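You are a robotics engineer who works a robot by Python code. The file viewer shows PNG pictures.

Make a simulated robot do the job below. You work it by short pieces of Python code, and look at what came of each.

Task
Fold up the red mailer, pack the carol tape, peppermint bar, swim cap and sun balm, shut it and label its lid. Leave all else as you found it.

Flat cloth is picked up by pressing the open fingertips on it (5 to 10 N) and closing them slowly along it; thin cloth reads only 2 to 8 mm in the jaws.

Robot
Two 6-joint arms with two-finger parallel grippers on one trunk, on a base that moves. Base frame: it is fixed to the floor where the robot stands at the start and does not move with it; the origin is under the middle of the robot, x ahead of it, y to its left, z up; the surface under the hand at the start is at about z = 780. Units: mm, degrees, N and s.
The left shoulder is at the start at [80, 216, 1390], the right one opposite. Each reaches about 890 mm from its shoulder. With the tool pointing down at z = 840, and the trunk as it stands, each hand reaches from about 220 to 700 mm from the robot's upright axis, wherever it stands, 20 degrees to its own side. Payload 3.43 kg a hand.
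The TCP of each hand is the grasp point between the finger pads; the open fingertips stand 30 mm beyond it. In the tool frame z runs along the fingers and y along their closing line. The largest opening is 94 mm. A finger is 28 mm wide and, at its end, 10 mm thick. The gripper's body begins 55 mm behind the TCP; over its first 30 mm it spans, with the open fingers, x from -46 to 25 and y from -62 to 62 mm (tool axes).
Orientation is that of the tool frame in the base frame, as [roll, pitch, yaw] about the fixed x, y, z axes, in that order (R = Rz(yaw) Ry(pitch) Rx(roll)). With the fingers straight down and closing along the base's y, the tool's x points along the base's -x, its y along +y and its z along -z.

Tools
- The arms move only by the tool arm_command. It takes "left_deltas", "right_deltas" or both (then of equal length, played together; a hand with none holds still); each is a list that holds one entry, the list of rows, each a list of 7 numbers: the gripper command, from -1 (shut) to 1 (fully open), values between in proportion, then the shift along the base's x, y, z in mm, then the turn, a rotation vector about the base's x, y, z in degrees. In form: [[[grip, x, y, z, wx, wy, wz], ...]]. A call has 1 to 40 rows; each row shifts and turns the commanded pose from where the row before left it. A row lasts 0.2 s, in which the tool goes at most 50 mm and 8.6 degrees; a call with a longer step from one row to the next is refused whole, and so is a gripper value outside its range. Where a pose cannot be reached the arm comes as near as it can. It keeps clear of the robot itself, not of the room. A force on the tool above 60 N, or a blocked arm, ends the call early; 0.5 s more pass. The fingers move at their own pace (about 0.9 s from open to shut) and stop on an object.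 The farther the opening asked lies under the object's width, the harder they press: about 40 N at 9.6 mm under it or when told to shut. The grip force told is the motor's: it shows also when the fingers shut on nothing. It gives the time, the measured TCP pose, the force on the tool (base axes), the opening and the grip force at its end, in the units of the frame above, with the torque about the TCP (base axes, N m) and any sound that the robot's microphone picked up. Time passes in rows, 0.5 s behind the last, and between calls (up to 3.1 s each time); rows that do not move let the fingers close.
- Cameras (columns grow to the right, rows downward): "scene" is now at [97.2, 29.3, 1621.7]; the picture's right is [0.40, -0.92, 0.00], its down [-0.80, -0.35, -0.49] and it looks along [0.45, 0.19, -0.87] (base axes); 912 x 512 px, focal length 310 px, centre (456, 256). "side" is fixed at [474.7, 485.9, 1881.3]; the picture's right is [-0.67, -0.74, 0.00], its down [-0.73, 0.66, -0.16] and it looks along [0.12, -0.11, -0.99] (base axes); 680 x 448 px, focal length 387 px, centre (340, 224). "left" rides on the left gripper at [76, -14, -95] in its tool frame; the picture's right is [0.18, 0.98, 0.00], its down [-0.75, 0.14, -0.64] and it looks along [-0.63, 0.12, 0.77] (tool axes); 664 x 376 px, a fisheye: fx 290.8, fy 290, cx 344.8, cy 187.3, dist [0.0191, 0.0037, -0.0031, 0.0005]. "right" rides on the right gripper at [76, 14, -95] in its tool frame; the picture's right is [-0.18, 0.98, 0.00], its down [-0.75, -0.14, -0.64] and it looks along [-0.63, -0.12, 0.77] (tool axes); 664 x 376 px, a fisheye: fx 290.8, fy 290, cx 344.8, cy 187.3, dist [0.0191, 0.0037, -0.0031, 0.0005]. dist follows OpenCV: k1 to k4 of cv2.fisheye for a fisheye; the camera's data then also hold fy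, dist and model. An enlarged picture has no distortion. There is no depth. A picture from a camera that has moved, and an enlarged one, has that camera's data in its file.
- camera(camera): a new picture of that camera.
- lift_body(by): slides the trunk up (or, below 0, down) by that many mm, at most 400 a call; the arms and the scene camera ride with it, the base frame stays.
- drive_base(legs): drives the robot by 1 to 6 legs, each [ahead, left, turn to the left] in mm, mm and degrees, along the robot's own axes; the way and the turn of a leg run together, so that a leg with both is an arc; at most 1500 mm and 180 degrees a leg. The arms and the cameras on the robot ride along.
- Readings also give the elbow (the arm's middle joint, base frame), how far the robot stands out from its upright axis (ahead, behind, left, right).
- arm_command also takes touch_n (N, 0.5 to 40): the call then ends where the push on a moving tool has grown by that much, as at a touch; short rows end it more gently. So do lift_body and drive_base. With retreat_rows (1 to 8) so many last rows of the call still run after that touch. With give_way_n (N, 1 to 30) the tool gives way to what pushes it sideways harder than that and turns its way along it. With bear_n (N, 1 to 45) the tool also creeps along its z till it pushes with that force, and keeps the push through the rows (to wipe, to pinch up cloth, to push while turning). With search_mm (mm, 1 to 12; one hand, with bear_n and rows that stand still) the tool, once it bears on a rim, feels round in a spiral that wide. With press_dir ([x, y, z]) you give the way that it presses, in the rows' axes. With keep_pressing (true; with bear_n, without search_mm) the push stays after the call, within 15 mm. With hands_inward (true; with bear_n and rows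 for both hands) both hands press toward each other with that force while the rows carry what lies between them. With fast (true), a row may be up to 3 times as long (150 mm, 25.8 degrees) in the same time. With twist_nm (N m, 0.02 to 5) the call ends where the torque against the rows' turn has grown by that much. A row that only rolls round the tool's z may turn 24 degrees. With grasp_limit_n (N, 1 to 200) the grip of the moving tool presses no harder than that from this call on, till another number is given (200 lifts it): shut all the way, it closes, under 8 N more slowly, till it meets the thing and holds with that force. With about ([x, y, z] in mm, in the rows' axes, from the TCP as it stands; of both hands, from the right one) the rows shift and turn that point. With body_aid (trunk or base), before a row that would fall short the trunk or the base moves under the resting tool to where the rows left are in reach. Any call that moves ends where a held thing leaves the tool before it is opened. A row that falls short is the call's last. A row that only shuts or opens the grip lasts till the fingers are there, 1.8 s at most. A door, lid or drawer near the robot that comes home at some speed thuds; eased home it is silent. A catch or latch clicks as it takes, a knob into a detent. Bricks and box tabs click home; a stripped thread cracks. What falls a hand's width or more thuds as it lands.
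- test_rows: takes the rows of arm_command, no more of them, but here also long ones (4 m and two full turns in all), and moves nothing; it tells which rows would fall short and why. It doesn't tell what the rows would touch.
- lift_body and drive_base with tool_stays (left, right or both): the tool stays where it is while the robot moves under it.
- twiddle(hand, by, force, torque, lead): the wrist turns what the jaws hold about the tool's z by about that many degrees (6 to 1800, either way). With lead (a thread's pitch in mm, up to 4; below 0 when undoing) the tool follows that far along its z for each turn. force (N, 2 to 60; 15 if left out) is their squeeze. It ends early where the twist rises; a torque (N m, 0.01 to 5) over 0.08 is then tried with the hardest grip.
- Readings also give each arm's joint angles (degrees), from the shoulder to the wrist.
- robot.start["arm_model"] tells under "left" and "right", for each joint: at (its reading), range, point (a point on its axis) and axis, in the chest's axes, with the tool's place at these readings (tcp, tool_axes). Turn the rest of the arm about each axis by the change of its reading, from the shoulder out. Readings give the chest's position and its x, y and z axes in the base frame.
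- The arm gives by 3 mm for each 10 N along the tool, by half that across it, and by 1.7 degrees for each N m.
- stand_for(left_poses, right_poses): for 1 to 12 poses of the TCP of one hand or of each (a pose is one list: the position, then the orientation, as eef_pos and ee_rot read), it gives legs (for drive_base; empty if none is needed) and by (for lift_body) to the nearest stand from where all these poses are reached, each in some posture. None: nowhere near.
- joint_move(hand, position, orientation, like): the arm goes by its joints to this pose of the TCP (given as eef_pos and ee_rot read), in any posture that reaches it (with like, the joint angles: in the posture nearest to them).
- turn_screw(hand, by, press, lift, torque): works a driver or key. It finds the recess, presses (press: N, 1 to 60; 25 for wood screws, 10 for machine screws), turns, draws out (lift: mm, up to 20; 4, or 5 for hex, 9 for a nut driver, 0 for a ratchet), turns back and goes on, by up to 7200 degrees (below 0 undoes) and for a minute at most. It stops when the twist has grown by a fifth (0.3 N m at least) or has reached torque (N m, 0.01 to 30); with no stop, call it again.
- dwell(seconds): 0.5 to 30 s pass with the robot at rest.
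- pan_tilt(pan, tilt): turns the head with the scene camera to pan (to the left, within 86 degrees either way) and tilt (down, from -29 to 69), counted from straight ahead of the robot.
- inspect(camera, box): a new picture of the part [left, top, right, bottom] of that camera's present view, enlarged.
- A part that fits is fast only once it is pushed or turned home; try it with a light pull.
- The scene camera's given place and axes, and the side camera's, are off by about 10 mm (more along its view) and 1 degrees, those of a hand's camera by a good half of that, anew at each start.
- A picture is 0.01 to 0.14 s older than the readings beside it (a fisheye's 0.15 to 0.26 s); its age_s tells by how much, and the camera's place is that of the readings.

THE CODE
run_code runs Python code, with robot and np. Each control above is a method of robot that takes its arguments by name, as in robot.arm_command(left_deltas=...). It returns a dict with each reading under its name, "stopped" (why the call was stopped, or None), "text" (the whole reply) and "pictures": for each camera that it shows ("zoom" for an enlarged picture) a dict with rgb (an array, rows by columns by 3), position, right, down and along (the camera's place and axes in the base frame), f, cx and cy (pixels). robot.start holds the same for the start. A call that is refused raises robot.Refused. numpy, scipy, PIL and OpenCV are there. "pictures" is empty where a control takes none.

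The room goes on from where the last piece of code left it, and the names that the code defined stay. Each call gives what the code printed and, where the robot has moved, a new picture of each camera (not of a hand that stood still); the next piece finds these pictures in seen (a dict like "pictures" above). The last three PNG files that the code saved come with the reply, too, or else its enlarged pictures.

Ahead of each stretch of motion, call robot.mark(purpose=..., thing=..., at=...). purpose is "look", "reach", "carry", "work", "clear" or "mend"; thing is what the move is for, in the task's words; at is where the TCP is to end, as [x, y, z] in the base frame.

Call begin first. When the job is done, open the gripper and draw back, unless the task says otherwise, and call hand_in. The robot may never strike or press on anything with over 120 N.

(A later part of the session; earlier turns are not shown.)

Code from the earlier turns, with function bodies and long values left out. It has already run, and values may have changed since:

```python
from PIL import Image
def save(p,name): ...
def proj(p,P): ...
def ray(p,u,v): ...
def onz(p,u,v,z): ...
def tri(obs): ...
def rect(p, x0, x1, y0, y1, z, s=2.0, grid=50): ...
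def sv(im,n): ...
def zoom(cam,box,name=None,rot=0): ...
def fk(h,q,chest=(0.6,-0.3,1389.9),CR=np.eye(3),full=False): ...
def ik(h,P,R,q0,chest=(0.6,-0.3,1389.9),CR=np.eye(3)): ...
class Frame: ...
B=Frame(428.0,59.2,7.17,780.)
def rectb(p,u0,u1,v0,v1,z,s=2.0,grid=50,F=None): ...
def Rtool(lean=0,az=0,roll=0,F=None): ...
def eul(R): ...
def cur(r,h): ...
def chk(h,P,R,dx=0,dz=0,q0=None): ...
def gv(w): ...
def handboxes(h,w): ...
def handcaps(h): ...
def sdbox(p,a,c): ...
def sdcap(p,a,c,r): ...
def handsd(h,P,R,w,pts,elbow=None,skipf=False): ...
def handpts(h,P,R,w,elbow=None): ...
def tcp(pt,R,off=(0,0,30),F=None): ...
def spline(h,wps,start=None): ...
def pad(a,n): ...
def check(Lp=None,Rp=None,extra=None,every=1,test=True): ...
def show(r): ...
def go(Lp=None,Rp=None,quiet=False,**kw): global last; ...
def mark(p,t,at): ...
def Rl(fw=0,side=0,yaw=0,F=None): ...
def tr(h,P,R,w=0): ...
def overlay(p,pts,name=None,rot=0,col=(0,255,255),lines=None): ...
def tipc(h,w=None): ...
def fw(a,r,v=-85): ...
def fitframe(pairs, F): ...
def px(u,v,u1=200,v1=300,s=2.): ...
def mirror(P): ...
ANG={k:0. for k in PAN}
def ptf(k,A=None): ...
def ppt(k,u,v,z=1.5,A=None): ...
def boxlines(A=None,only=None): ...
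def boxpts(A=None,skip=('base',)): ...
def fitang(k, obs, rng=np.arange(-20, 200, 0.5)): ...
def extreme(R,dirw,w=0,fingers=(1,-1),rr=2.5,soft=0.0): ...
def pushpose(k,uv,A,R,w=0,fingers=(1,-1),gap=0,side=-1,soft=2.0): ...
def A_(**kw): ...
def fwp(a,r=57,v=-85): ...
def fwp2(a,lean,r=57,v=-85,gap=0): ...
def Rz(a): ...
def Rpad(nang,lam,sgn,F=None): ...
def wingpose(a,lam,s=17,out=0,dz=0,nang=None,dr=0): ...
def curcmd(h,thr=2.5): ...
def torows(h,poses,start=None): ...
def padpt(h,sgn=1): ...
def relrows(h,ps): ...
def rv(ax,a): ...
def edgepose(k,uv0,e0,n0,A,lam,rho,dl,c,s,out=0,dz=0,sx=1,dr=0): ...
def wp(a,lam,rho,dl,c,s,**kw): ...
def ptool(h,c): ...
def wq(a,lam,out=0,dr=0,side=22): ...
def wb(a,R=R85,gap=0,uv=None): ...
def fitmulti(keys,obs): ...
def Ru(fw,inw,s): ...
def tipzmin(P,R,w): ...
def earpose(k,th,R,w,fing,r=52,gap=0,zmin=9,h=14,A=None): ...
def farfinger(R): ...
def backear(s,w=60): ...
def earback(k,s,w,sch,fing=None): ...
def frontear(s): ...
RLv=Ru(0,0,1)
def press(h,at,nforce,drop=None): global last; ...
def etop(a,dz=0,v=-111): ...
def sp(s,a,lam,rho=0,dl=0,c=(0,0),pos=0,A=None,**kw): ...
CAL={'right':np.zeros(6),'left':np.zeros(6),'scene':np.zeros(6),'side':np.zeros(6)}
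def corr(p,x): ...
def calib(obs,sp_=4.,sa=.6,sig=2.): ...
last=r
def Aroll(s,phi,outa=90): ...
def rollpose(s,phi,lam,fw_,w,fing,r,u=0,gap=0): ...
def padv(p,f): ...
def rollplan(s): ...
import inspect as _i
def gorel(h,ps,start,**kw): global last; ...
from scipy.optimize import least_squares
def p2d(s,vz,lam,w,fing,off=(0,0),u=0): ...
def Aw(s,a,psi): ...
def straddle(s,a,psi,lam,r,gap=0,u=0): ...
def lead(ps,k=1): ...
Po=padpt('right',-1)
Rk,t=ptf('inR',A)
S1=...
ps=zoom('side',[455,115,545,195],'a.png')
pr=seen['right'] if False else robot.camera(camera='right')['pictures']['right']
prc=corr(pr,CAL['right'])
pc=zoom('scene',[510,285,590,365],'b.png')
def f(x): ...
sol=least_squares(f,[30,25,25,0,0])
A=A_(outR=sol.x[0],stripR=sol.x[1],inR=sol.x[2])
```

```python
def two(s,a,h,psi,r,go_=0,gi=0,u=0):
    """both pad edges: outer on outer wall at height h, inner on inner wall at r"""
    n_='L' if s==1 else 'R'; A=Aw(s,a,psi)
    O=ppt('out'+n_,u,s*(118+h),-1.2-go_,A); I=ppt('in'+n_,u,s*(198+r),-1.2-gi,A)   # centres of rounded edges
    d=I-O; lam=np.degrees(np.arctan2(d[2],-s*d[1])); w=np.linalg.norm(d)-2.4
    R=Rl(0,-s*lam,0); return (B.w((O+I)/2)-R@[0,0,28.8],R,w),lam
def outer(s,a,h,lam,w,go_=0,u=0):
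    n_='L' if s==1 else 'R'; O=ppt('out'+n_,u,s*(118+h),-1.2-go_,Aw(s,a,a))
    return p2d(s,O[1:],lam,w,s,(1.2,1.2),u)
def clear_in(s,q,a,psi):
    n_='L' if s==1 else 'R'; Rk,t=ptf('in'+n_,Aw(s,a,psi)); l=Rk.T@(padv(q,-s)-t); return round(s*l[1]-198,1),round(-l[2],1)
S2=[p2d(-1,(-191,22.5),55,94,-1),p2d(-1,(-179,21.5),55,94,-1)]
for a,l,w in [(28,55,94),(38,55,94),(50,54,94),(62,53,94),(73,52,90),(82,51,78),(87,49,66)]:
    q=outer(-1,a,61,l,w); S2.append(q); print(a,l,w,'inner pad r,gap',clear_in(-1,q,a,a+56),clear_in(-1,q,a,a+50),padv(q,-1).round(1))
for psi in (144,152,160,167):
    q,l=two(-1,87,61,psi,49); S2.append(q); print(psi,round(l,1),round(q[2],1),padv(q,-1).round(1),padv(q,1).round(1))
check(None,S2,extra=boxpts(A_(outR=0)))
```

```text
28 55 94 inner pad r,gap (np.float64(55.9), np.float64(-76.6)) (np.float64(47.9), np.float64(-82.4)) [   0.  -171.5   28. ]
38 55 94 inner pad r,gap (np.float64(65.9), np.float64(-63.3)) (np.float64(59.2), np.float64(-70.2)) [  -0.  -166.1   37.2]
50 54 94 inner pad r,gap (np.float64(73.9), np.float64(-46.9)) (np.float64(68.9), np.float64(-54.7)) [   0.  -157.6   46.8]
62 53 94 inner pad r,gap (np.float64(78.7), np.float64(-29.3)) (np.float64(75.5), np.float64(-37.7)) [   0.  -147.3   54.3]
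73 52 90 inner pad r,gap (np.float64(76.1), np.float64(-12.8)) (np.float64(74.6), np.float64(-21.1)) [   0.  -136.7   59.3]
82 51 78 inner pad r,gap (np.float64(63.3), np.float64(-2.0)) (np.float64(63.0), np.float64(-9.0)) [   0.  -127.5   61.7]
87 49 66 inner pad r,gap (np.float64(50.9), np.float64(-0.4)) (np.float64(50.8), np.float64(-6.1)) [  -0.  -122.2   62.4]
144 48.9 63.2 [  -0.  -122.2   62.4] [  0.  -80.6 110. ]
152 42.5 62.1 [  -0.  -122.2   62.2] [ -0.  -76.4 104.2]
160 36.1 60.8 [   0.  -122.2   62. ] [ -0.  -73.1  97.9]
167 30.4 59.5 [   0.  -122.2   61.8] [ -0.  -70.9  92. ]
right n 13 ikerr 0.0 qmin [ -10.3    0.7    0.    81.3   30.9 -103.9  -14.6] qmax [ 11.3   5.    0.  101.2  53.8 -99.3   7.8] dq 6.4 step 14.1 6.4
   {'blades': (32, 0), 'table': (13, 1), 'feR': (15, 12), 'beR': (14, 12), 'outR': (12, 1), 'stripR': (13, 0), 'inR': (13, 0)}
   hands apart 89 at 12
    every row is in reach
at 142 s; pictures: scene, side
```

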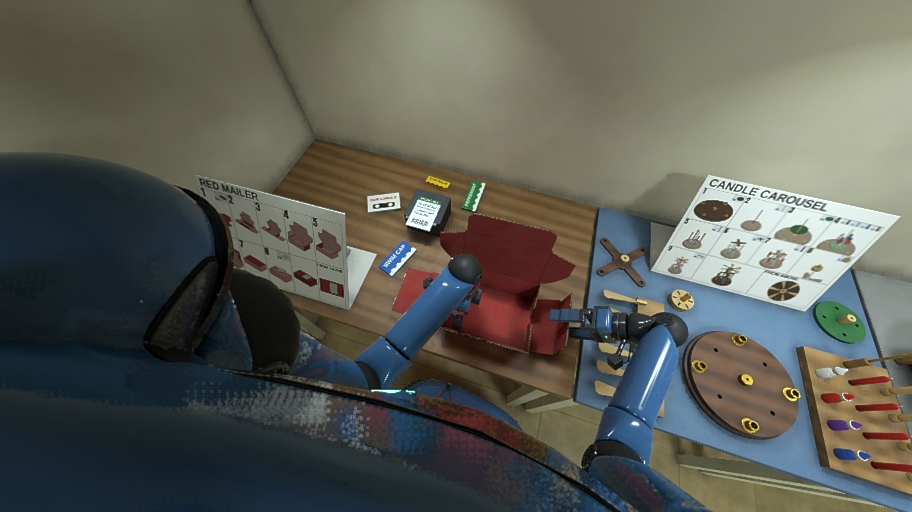

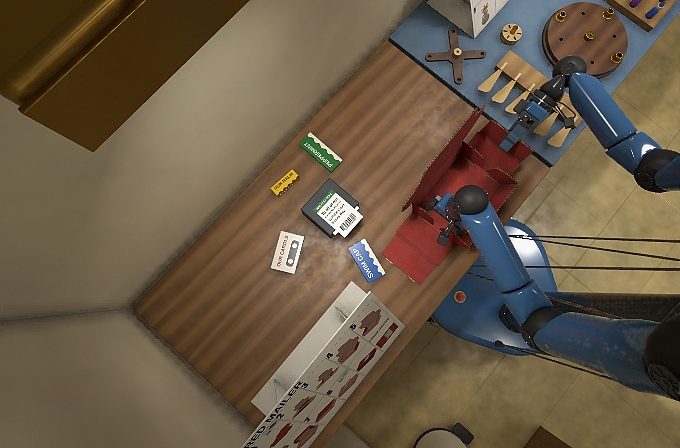

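```python
S2=[p2d(-1,(-191,22.5),55,94,-1),p2d(-1,(-179,21.5),55,94,-1)]+[outer(-1,a,61,55,94) for a in (28,38,50,62,73,82,87)]
print(clear_in(-1,S2[-1],87,143),clear_in(-1,S2[-1],87,137))
mark('work','red mailer: right side wall',S2[-1][0])
go(None,S2)
print(padpt('right',1),padpt('right',-1))
ps=zoom('side',[440,115,540,205]); overlay(ps,[],'a.png',lines=boxlines(Aw(-1,87,143),['outR','inR']))
pr=robot.camera(camera='right')['pictures']['right']; prc=corr(pr,CAL['right'])
im=overlay(prc,[],None,lines=boxlines(Aw(-1,87,143),['outR','inR'])); Image.fromarray(im).resize((1328,752),Image.BICUBIC).save('c.png')
```

```text
(np.float64(75.8), np.float64(15.1)) (np.float64(77.2), np.float64(6.7))
left tcp [421.3 134.3 811.6] tip(box) [-3.5 74.7  1.6] rot [-179.9    0.    98.6] F(box) [-3.2  3.8 25. ] w 93.6 gf 0.0
right tcp [453.  -58.2 897.8] tip(box) [ -0.6 -95.8 100.5] rot [ 125.2   -0.1 -171.3] F(box) [-0.4 -0.7 -0.9] w 93.8 gf 0.1
stopped: None | t 144.7 | chest [32.3, -0.9, 1389.9] | right joints allow a turn about the tool's z of: [170.0, -170.0]
[ -0.7 -68.8 138.8] [  -0.6 -122.9   62.2]
at 145 s; pictures: scene, right, side, a.png, c.png
```

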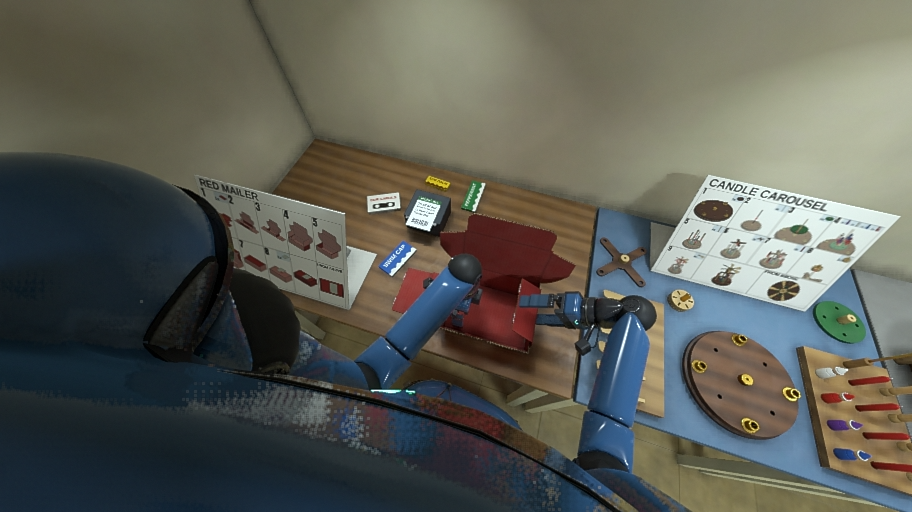

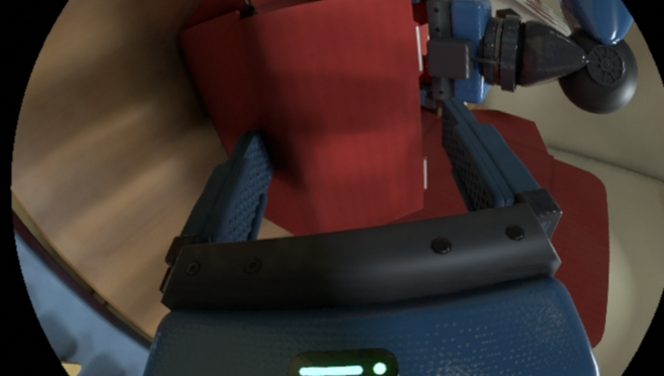

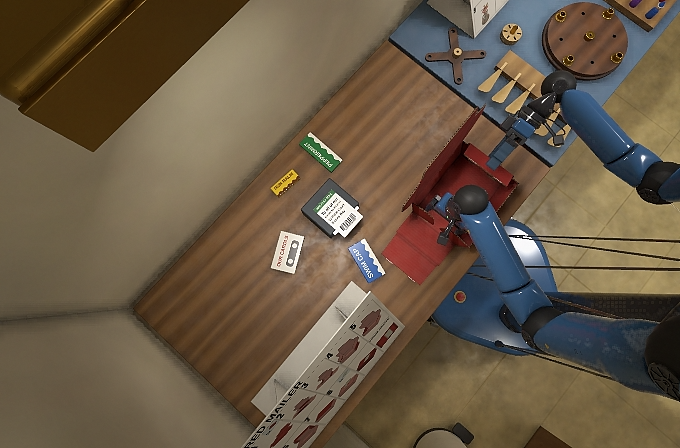

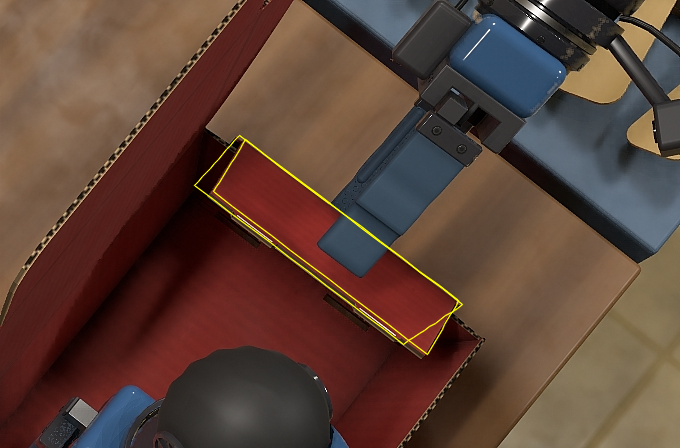

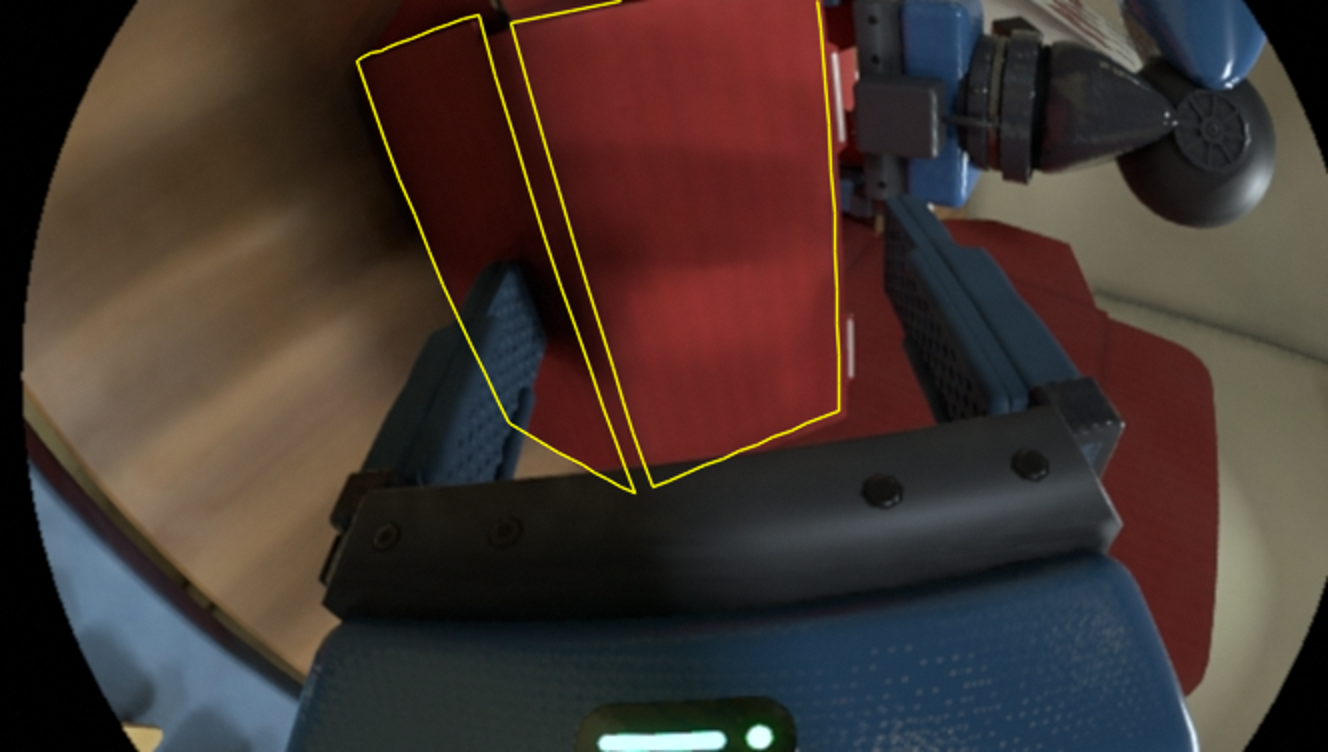

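```python
S3=[outer(-1,87,61,54,80),outer(-1,87,61,50,66)]+[two(-1,87,61,psi,49)[0] for psi in (148,156,162,166)]
S3=lead(S3)
Lc=curcmd('left'); Lh=(Lc[0],Lc[1],94)
def Lp_(u,v,z,w): return (tcp([u,v,z],RLv),RLv,w)
L3=[Lh]*4+[Lp_(-3,75,22,94),Lp_(-2,80,62,94),Lp_(-1,95,87,94),Lp_(-1,108,88,92),Lp_(-1,111,81,90),Lp_(-1,111,77,84),Lp_(-1,111,74,73),Lp_(-1,111,71,62),Lp_(-1,111,68,54),Lp_(-1,111,66,54)]
bp=boxpts(Aw(-1,87,166)); 
check(L3,S3,extra={k:v for k,v in bp.items() if k not in ('outR','inR','stripR')})
print(B.b(Lc[0]+Lc[1]@[0,0,30]))
```

```text
left n 14 ikerr 0.0 qmin [ -14.6   -6.9    0.    98.9    0.  -110.6  -73.3] qmax [ -8.2  -5.4   0.  116.4   0.1 -93.3 -66.7] dq 7.2 step 40.3 0.2
   {'table': (-8, 0), 'front': (14, 0), 'back': (19, 3), 'lid': (28, 3), 'feL': (-4, 11), 'beL': (-4, 13), 'wingL': (32, 0), 'outL': (30, 3)}
right n 6 ikerr 0.0 qmin [  -9.9    0.7    0.    92.2   31.7 -100.1   -2.7] qmax [  1.2   1.5   0.  101.   54.1 -99.3   7.4] dq 6.2 step 5.9 6.4
   {'feR': (12, 0), 'beR': (10, 0)}
   hands apart 93 at 4
    every row is in reach
[-3.  74.  -7.9]
at 145 s; pictures: scene, side
```

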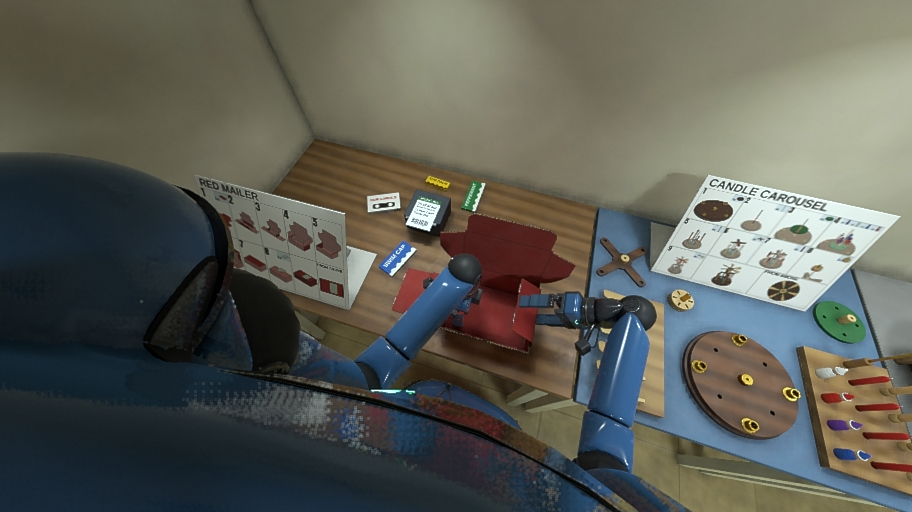

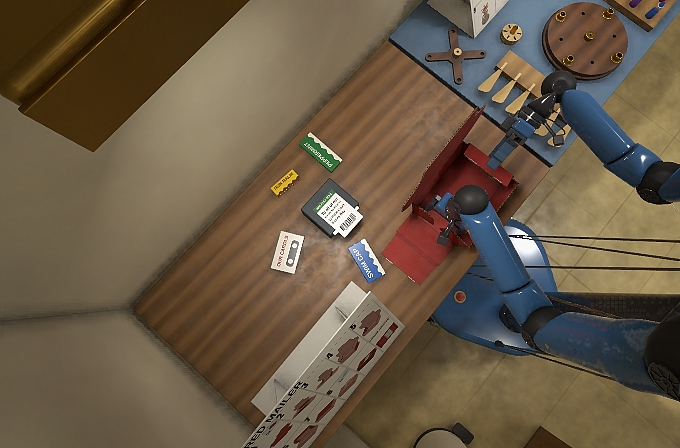

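```python
mark('reach','red mailer: left ears, to stand the front and back walls upright',L3[7][0])
go(L3[:8],S3)
print(padpt('right',1),padpt('right',-1))
ps=zoom('side',[390,115,540,265]); overlay(ps,[],'a.png',lines=boxlines(Aw(-1,87,166),['outR','inR','outL','feL','beL']))
pl=robot.camera(camera='left')['pictures']['left']
im=overlay(pl,[],None,lines=boxlines(ANG,['feL','beL'])); Image.fromarray(im).resize((1328,752),Image.BICUBIC).save('c.png')
```

```text
left tcp [415.9 168.3 896. ] tip(box) [ -4.  109.1  86. ] rot [-179.7    0.    98.2] F(box) [-0.7  0.4 -0.4] w 93.9 gf 0.1
right tcp [455.5 -47.8 883.9] tip(box) [  3.7 -94.6  78.4] rot [ 148.1    0.4 -171.5] F(box) [0.1 0.3 2.2] w 59.5 gf 0.1
stopped: None | t 147.5 | chest [35.2, 0.0, 1390.9] | left joints allow a turn about the tool's z of: [100.0, -240.0] right joints allow a turn about the tool's z of: [160.0, -180.0]
[  3.6 -69.3  94.2] [   3.8 -119.8   62.7]
at 148 s; pictures: scene, right, left, side, a.png, c.png
```

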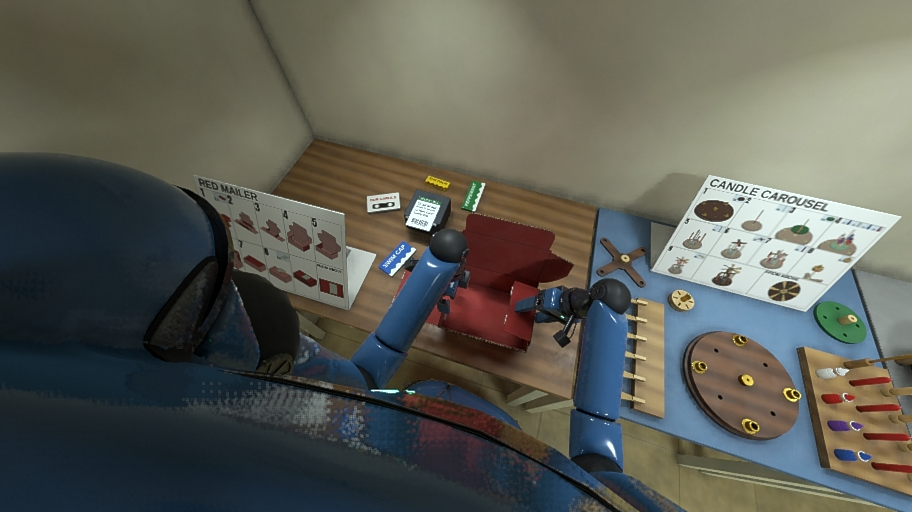

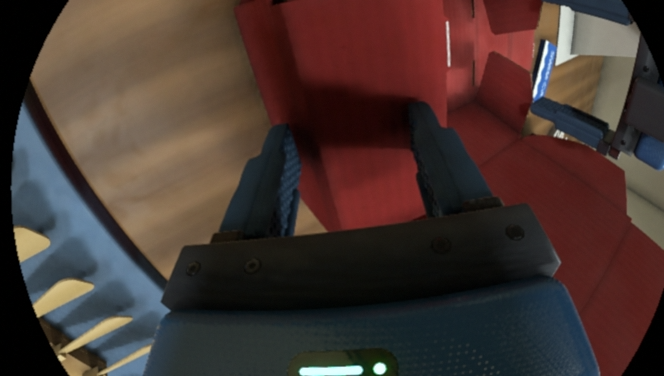

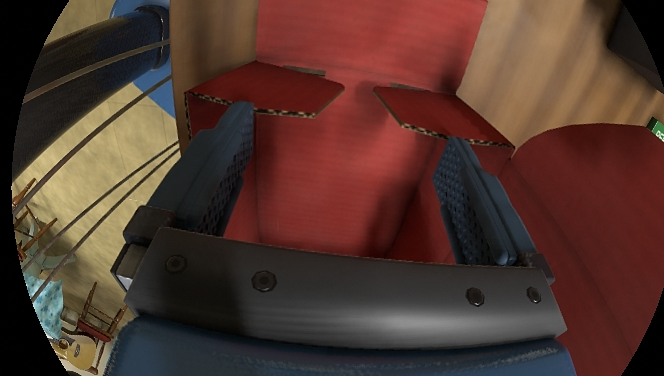

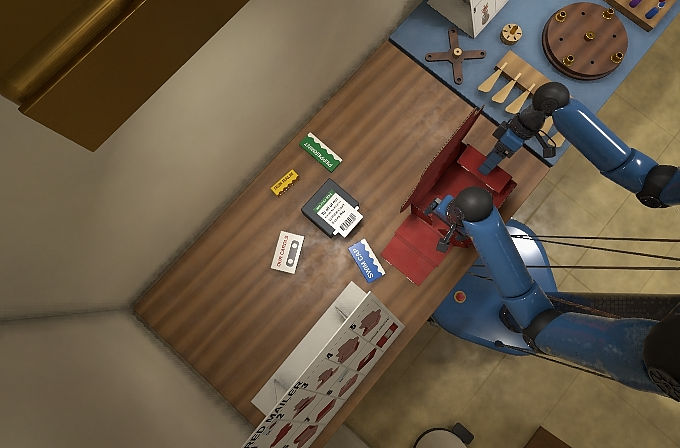

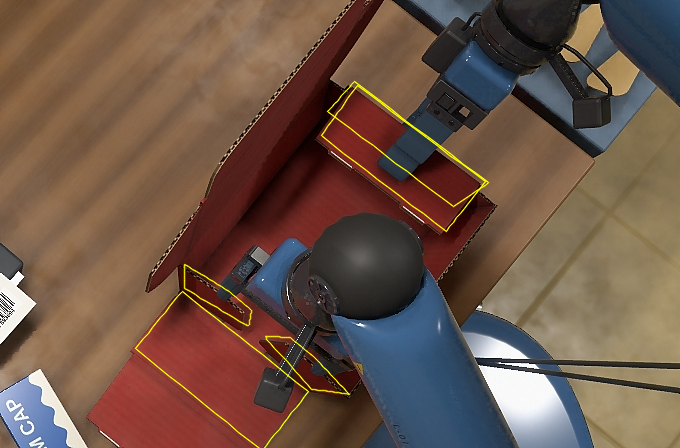

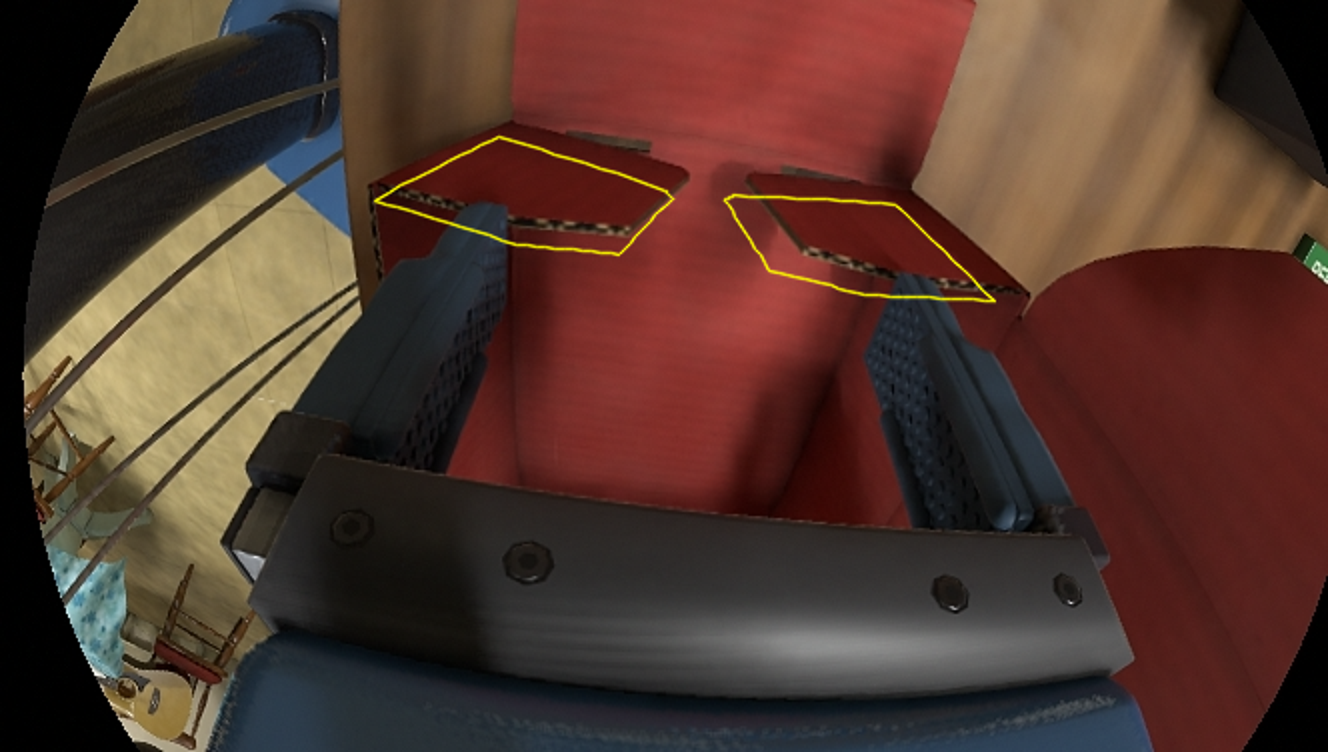

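```python
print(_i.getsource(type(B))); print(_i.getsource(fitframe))
ps=zoom('side',[380,200,470,290],'a.png'); ps2=zoom('side',[410,180,490,260],'b.png')
```

```text
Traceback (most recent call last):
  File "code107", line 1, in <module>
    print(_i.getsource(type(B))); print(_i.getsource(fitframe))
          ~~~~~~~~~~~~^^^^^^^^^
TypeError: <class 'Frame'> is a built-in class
at 148 s; pictures: none, as the robot has not moved
```

```python
print(vars(B))
ps=zoom('side',[380,200,470,290],'a.png'); ps2=zoom('side',[410,180,490,260],'b.png')
```

```text
{'o': array([435.8,  60.9, 780. ]), 'yaw': np.float64(8.473748149760834), 'R': array([[ 1. , -0.1,  0. ],
       [ 0.1,  1. ,  0. ],
       [ 0. ,  0. ,  1. ]])}
at 148 s; pictures: a.png, b.png
```

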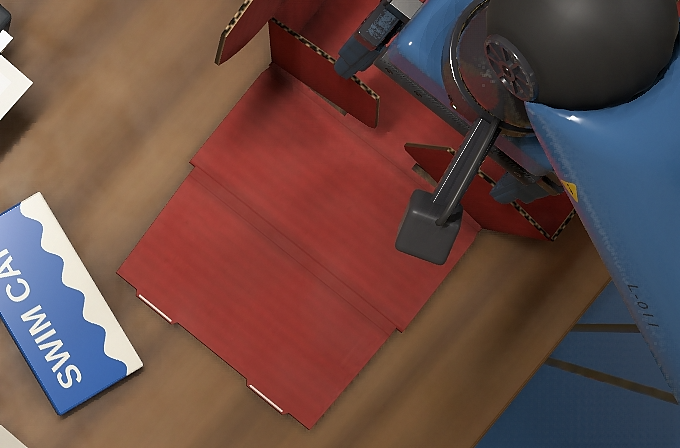

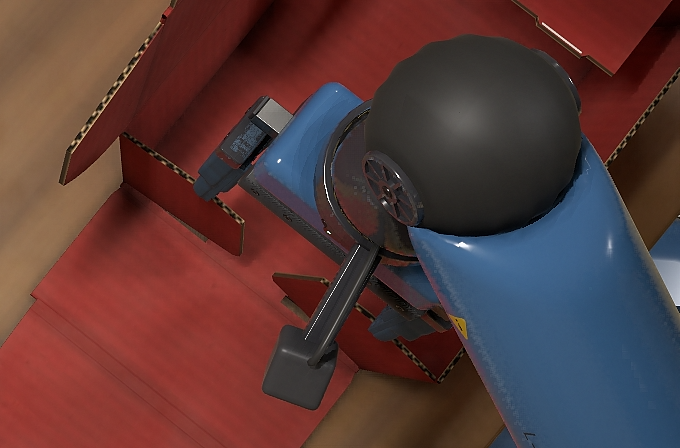

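```python
Frame=type(B)
def fitbox(obs,keys,upd=True,fixframe=False):
    """obs: (pic,panel,(u,v),z,(col,row)); keys: angles to fit"""
    def f(x):
        F=Frame(x[0],x[1],x[2]); A=A_(**dict(zip(keys,x[3:])))
        o=np.concatenate([(proj(p,F.w(ppt(k,*uv,z,A)))-np.array(q))/p['f']*np.linalg.norm(p['position']-F.o) for p,k,uv,z,q in obs])
        return np.r_[o,(x-x0)[:3]*(10 if fixframe else .01),(x-x0)[3:]*.02]
    x0=np.r_[B.o[:2],B.yaw,[ANG[k] for k in keys]]
    s_=least_squares(f,x0); x=s_.x
    print('shift(box)',B.b([x[0],x[1],780])[:2].round(1),'yaw',round(x[2],2),dict(zip(keys,x[3:].round(1))),'res mm',s_.fun[:2*len(obs)].round(1))
    if upd: B.set(x[0],x[1],x[2]); ANG.update(dict(zip(keys,x[3:])))
obs=[(ps,'inL',(69.5,268.5),3,(117,273)),(ps,'inL',(-69.5,268.5),3,(310,429)),(ps,'outL',(76.5,191),3,(190,162)),(ps,'outL',(-76.5,191),3,(401,332)),(ps,'outL',(-76.5,118),3,(481,229)),(ps,'outL',(76.5,118),3,(272,63)),
 (ps2,'back',(148.5,115),1.5,(123,134)),(ps2,'front',(-148,115),1.5,(438,382)),(ps2,'beL',(130,186),1.5,(242,221)),(ps2,'feL',(-83,186),1.5,(275,275))]
fitbox(obs,['front','back','beL','feL'])
for k,uv in (('feL',(-143,162)),('beL',(143,162))): print(k,ppt(k,*uv))
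print(padpt('left',1),padpt('left',-1),padpt('right',1),padpt('right',-1))
overlay(ps2,[],'b.png',lines=boxlines(ANG,['feL','beL','outL']))
```

```text
shift(box) [1.9 3.9] yaw 8.59 {'front': np.float64(72.1), 'back': np.float64(75.7), 'beL': np.float64(91.6), 'feL': np.float64(92.2)} res mm [-0.2 -0.3 -0.   0.3  0.6 -0.7  1.3 -0.9 -0.4  1.6 -2.   1.  -0.7 -1.6
  0.3 -0.   1.3  1.  -0.2 -0.2]
feL [-51.9 113.2  79.7]
beL [ 46.6 113.7  78.5]
[ 41.2 105.   85.8] [-52.7 105.6  86.2] [  1.5 -73.2  94.2] [   1.6 -123.7   62.7]
at 148 s; pictures: b.png
```

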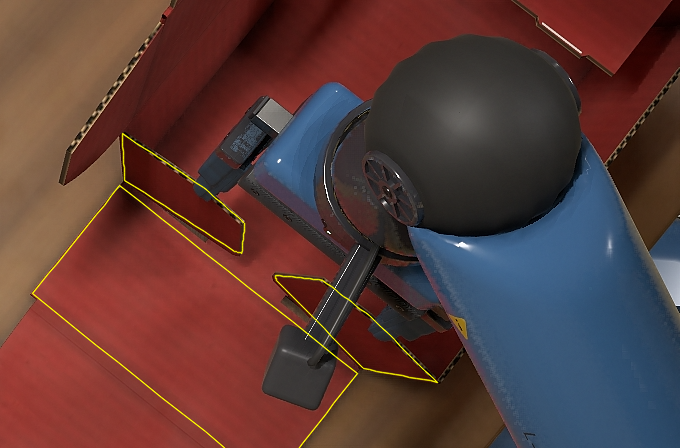

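```python
RLv=Ru(0,0,1); RRv=Ru(0,0,-1)
L4=[Lp_(-2.6,112,82,94),Lp_(-2.3,113,78,85),Lp_(-1.6,113,75,73),Lp_(-.9,113,72,62),Lp_(-.3,113,69,54),Lp_(-.3,113,66,54),Lp_(-.3,113,63.5,54)]
mark('work','red mailer: front and back walls upright',L4[-1][0])
go(L4,None)
ps2=zoom('side',[410,180,490,260]); overlay(ps2,[],'b.png',lines=boxlines(A_(front=90,back=90),['feL','beL','outL','front','back']))
ps=zoom('side',[440,115,540,205]); overlay(ps,[],'a.png',lines=boxlines(A_(front=90,back=90),['front','back']))
```

```text
left tcp [419.  175.3 884. ] tip(box) [ -1.2 111.8  74. ] rot [179.6  -0.1  98.7] F(box) [-0.6  2.1 18.6] w 52.9 gf 0.1
right tcp [454.5 -48.1 883.4] tip(box) [  0.5 -98.7  77.9] rot [ 148.3    0.4 -171.5] F(box) [1.  0.4 0. ] w 59.2 gf 0.2
stopped: None | t 149.1 | chest [33.6, -0.1, 1390.9] | left joints allow a turn about the tool's z of: [90.0, -240.0]
at 149 s; pictures: scene, left, side, b.png, a.png
```

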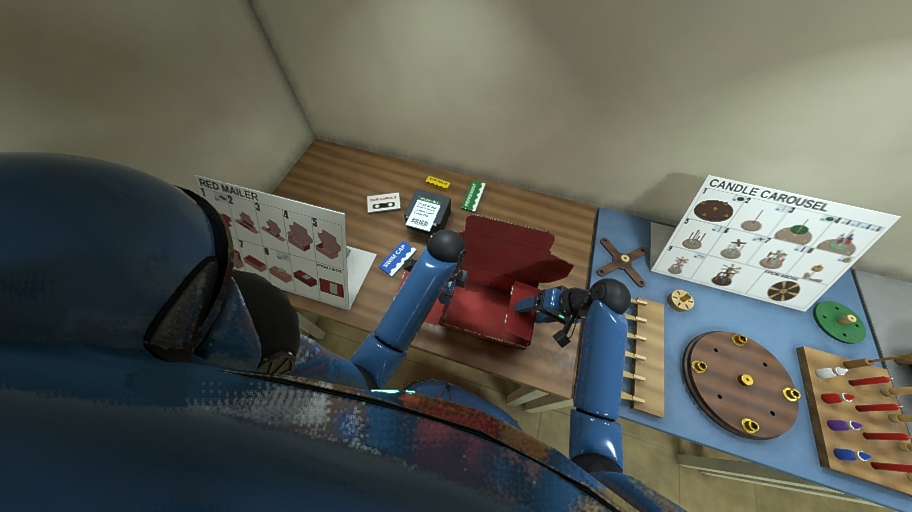

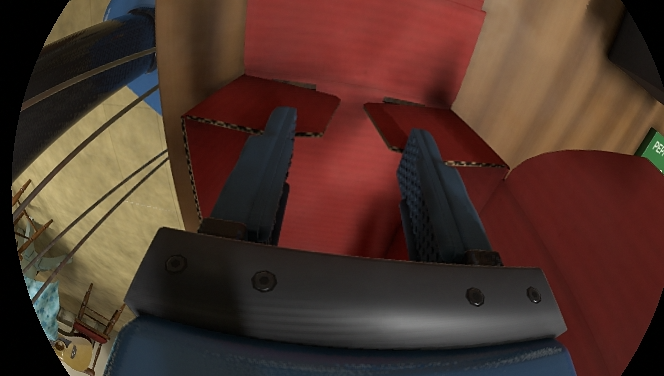

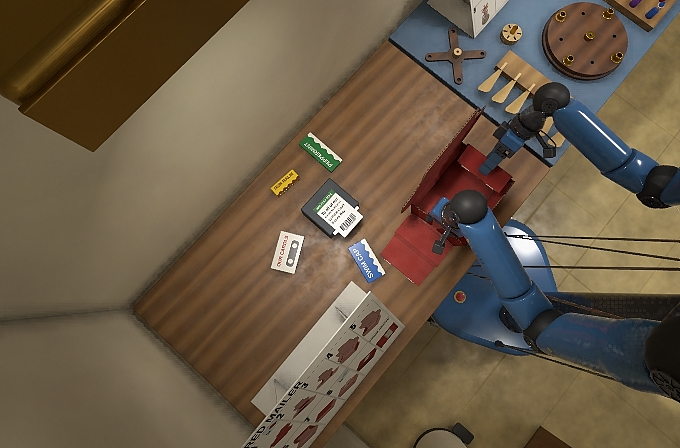

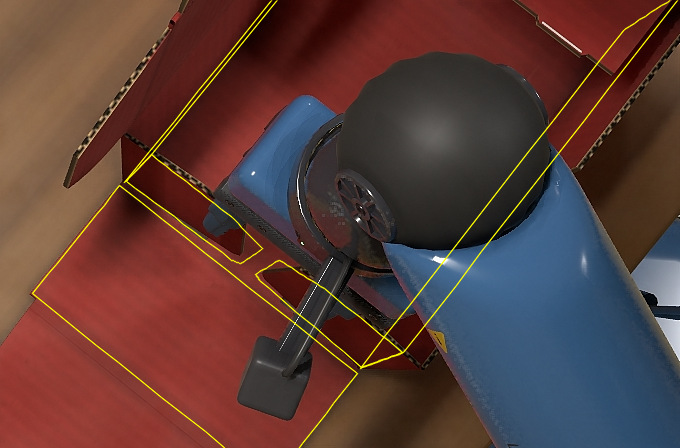

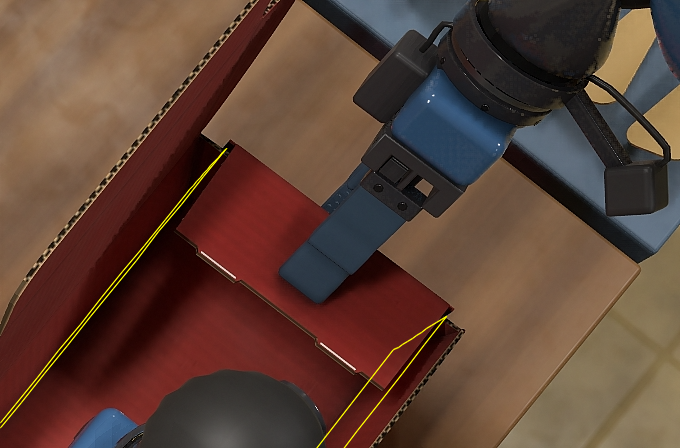

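```python
def curcmd(h,thr=2.5):
    P,R=cur(last,h); F=np.array(last[h+'_ft_force'],float)
    if np.linalg.norm(F)>thr:
        Fz=(F@R[:,2])*R[:,2]; P=P-0.48*Fz-0.35*(F-Fz)
    return P,R
L5=[Lp_(-1,113,80,74),Lp_(-1.5,113,84,93),Lp_(-1.5,113,82,93),Lp_(-1.5,113,76,93),Lp_(-1.5,113,71,93)]
mark('mend','red mailer: front and back walls upright',L5[-1][0])
gorel('left',L5,L4[-1])
p=zoom('left',[160,40,540,240],'a.png')
ps2=zoom('side',[410,180,490,260]); overlay(ps2,[],'b.png',lines=boxlines(ANG,['feL','beL','outL','front','back']))
```

```text
left tcp [419.5 176.7 887.5] tip(box) [ -0.7 113.1  77.5] rot [179.9   0.   98.6] F(box) [ 0.1  0.8 10.7] w 92.8 gf 0.0
right tcp [455.  -48.1 883.3] tip(box) [  1.  -98.8  77.8] rot [ 148.3    0.4 -171.5] F(box) [1.1 0.1 0.6] w 59.5 gf 0.3
stopped: None | t 150.4 | chest [33.0, 0.4, 1390.0] | left joints allow a turn about the tool's z of: [90.0, -240.0]
at 150 s; pictures: scene, left, side, a.png, b.png
```

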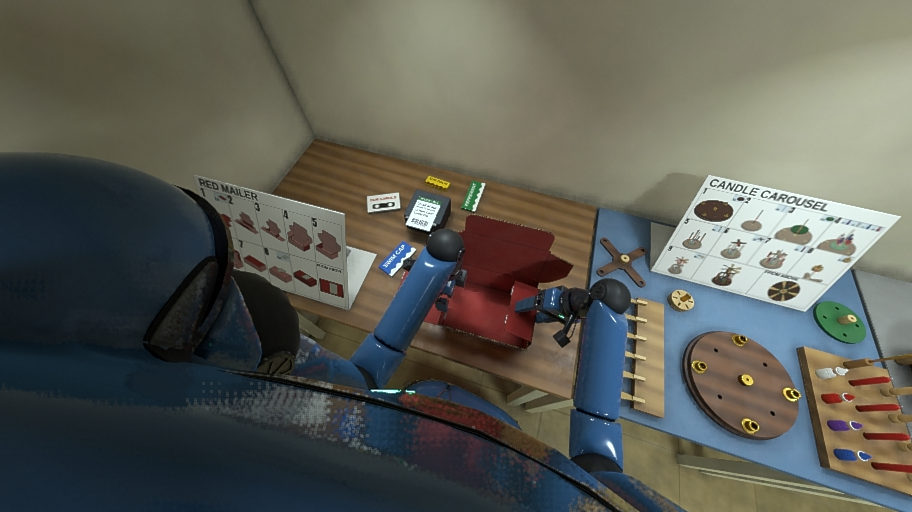

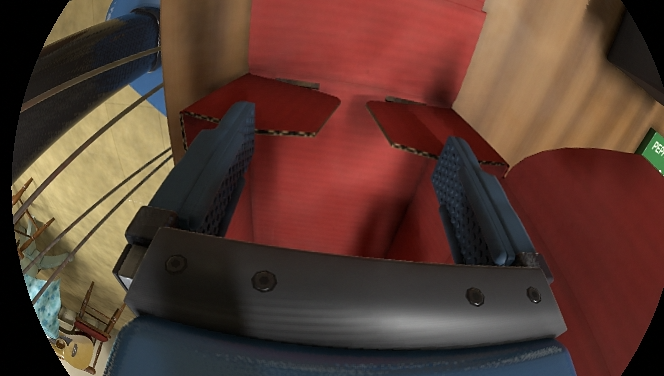

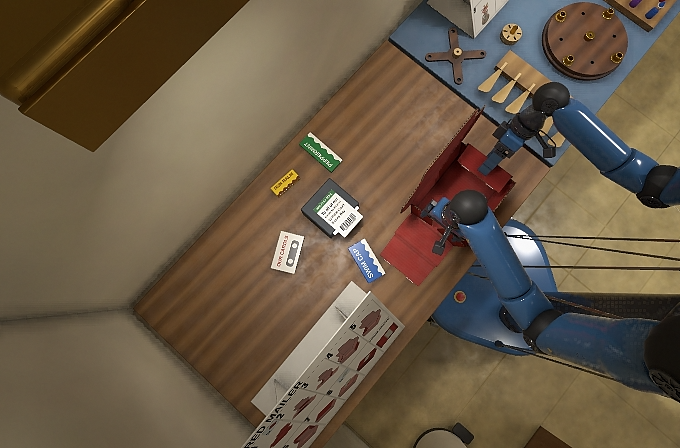

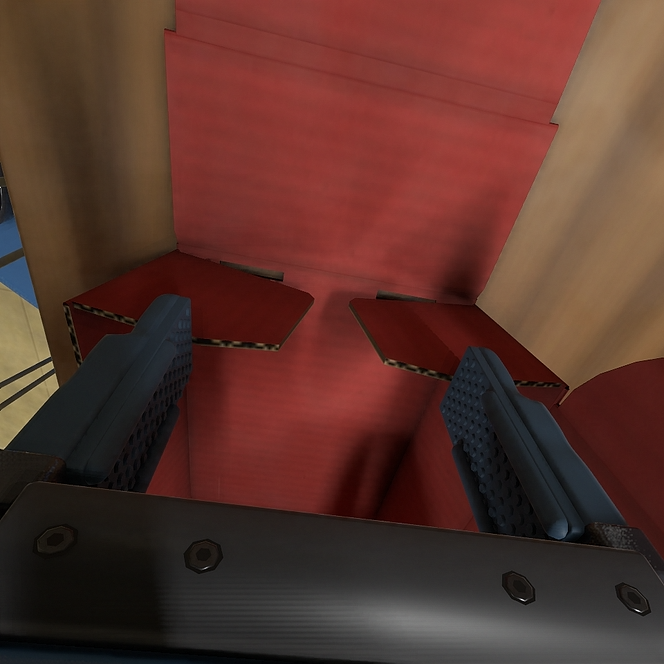

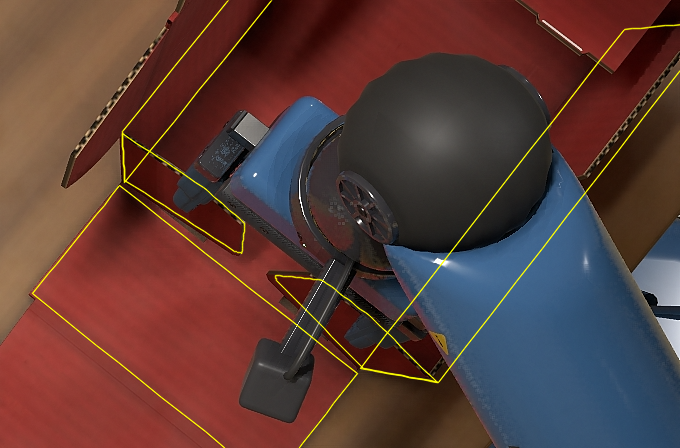

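```python
L6=[Lp_(-1.5,113,69,88),Lp_(-1.5,113,67,82),Lp_(-1.3,113,65,77),Lp_(-1.1,113,63.5,72)]
mark('work','red mailer: front and back walls upright',L6[-1][0])
gorel('left',L6,L5[-1])
p=zoom('left',[160,40,540,240],'a.png')
ps2=zoom('side',[410,180,490,260]); overlay(ps2,[],'b.png',lines=boxlines(A_(front=82,back=82),['feL','beL','outL','front','back']))
```

```text
left tcp [419.6 177.2 883.5] tip(box) [ -0.3 113.5  73.5] rot [179.5   0.1  98.6] F(box) [-2.7 -0.6 17.7] w 71.8 gf 0.1
right tcp [454.5 -48.4 883.2] tip(box) [  0.5 -99.   77.7] rot [ 148.3    0.4 -171.5] F(box) [ 1.1 -0.7  0.6] w 59.5 gf 0.1
stopped: None | t 151.6 | chest [33.6, -1.0, 1391.0] | left joints allow a turn about the tool's z of: [90.0, -240.0]
at 152 s; pictures: scene, left, side, a.png, b.png
```

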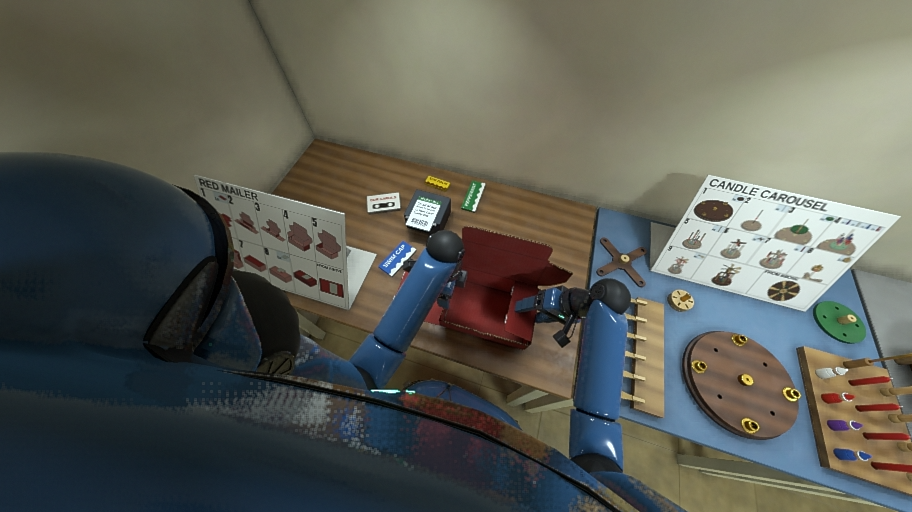

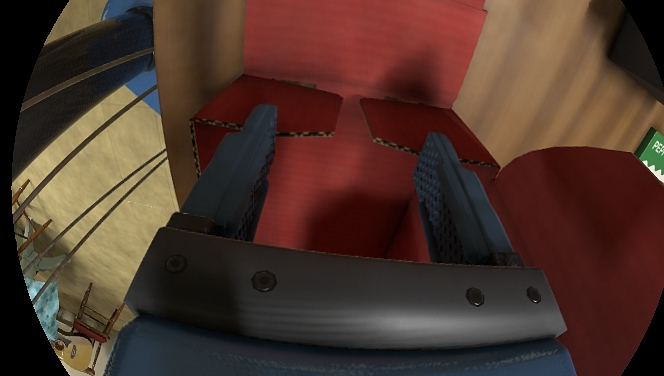

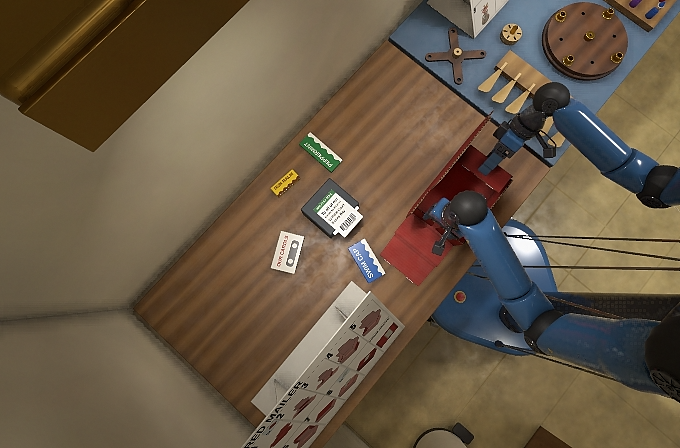

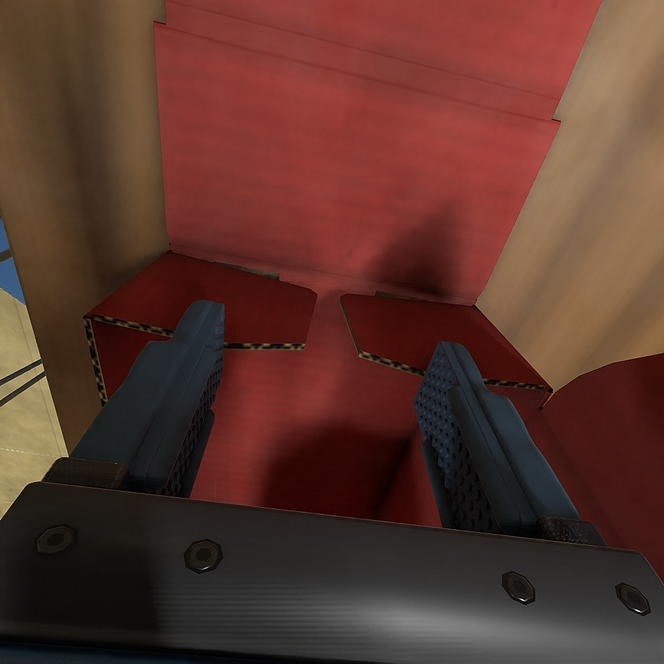

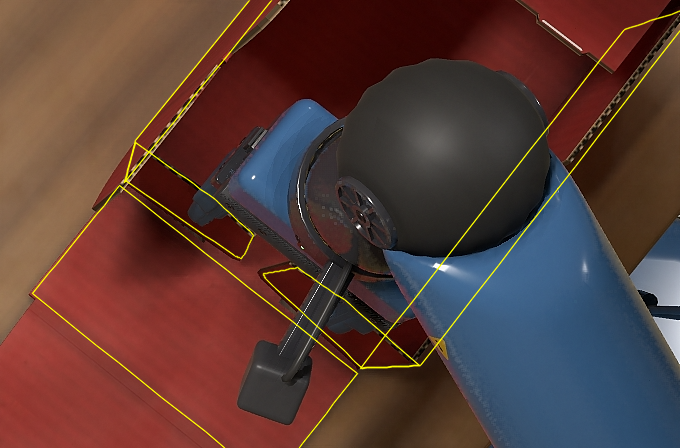

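```python
L7=[Lp_(-1,113,62,67),Lp_(-.9,113,60.5,62),Lp_(-.8,113,59,57)]
gorel('left',L7,L6[-1])
p=zoom('left',[160,40,540,240],'c.png')
ps2=zoom('side',[410,180,490,260]); overlay(ps2,[],'b.png',lines=boxlines(A_(front=89,back=89),['feL','beL','outL','front','back']))
ps=zoom('side',[440,115,540,205]); overlay(ps,[],'a.png',lines=boxlines(A_(front=89,back=89),['front','back']))
print(padpt('right',1),padpt('right',-1))
```

```text
left tcp [420.5 174.9 879.4] tip(box) [  0.2 111.1  69.4] rot [179.6   0.   98.6] F(box) [-1.5 -0.9 19.9] w 55.7 gf 0.0
right tcp [454.3 -48.2 883.3] tip(box) [  0.3 -98.8  77.8] rot [ 148.3    0.4 -171.5] F(box) [ 0.3 -0.5  0.1] w 59.5 gf 0.4
stopped: None | t 152.5 | chest [33.3, -0.9, 1391.0] | left joints allow a turn about the tool's z of: [90.0, -240.0]
[  0.2 -73.4  93.4] [   0.4 -124.1   62.1]
at 153 s; pictures: scene, left, side, c.png, b.png, a.png
```

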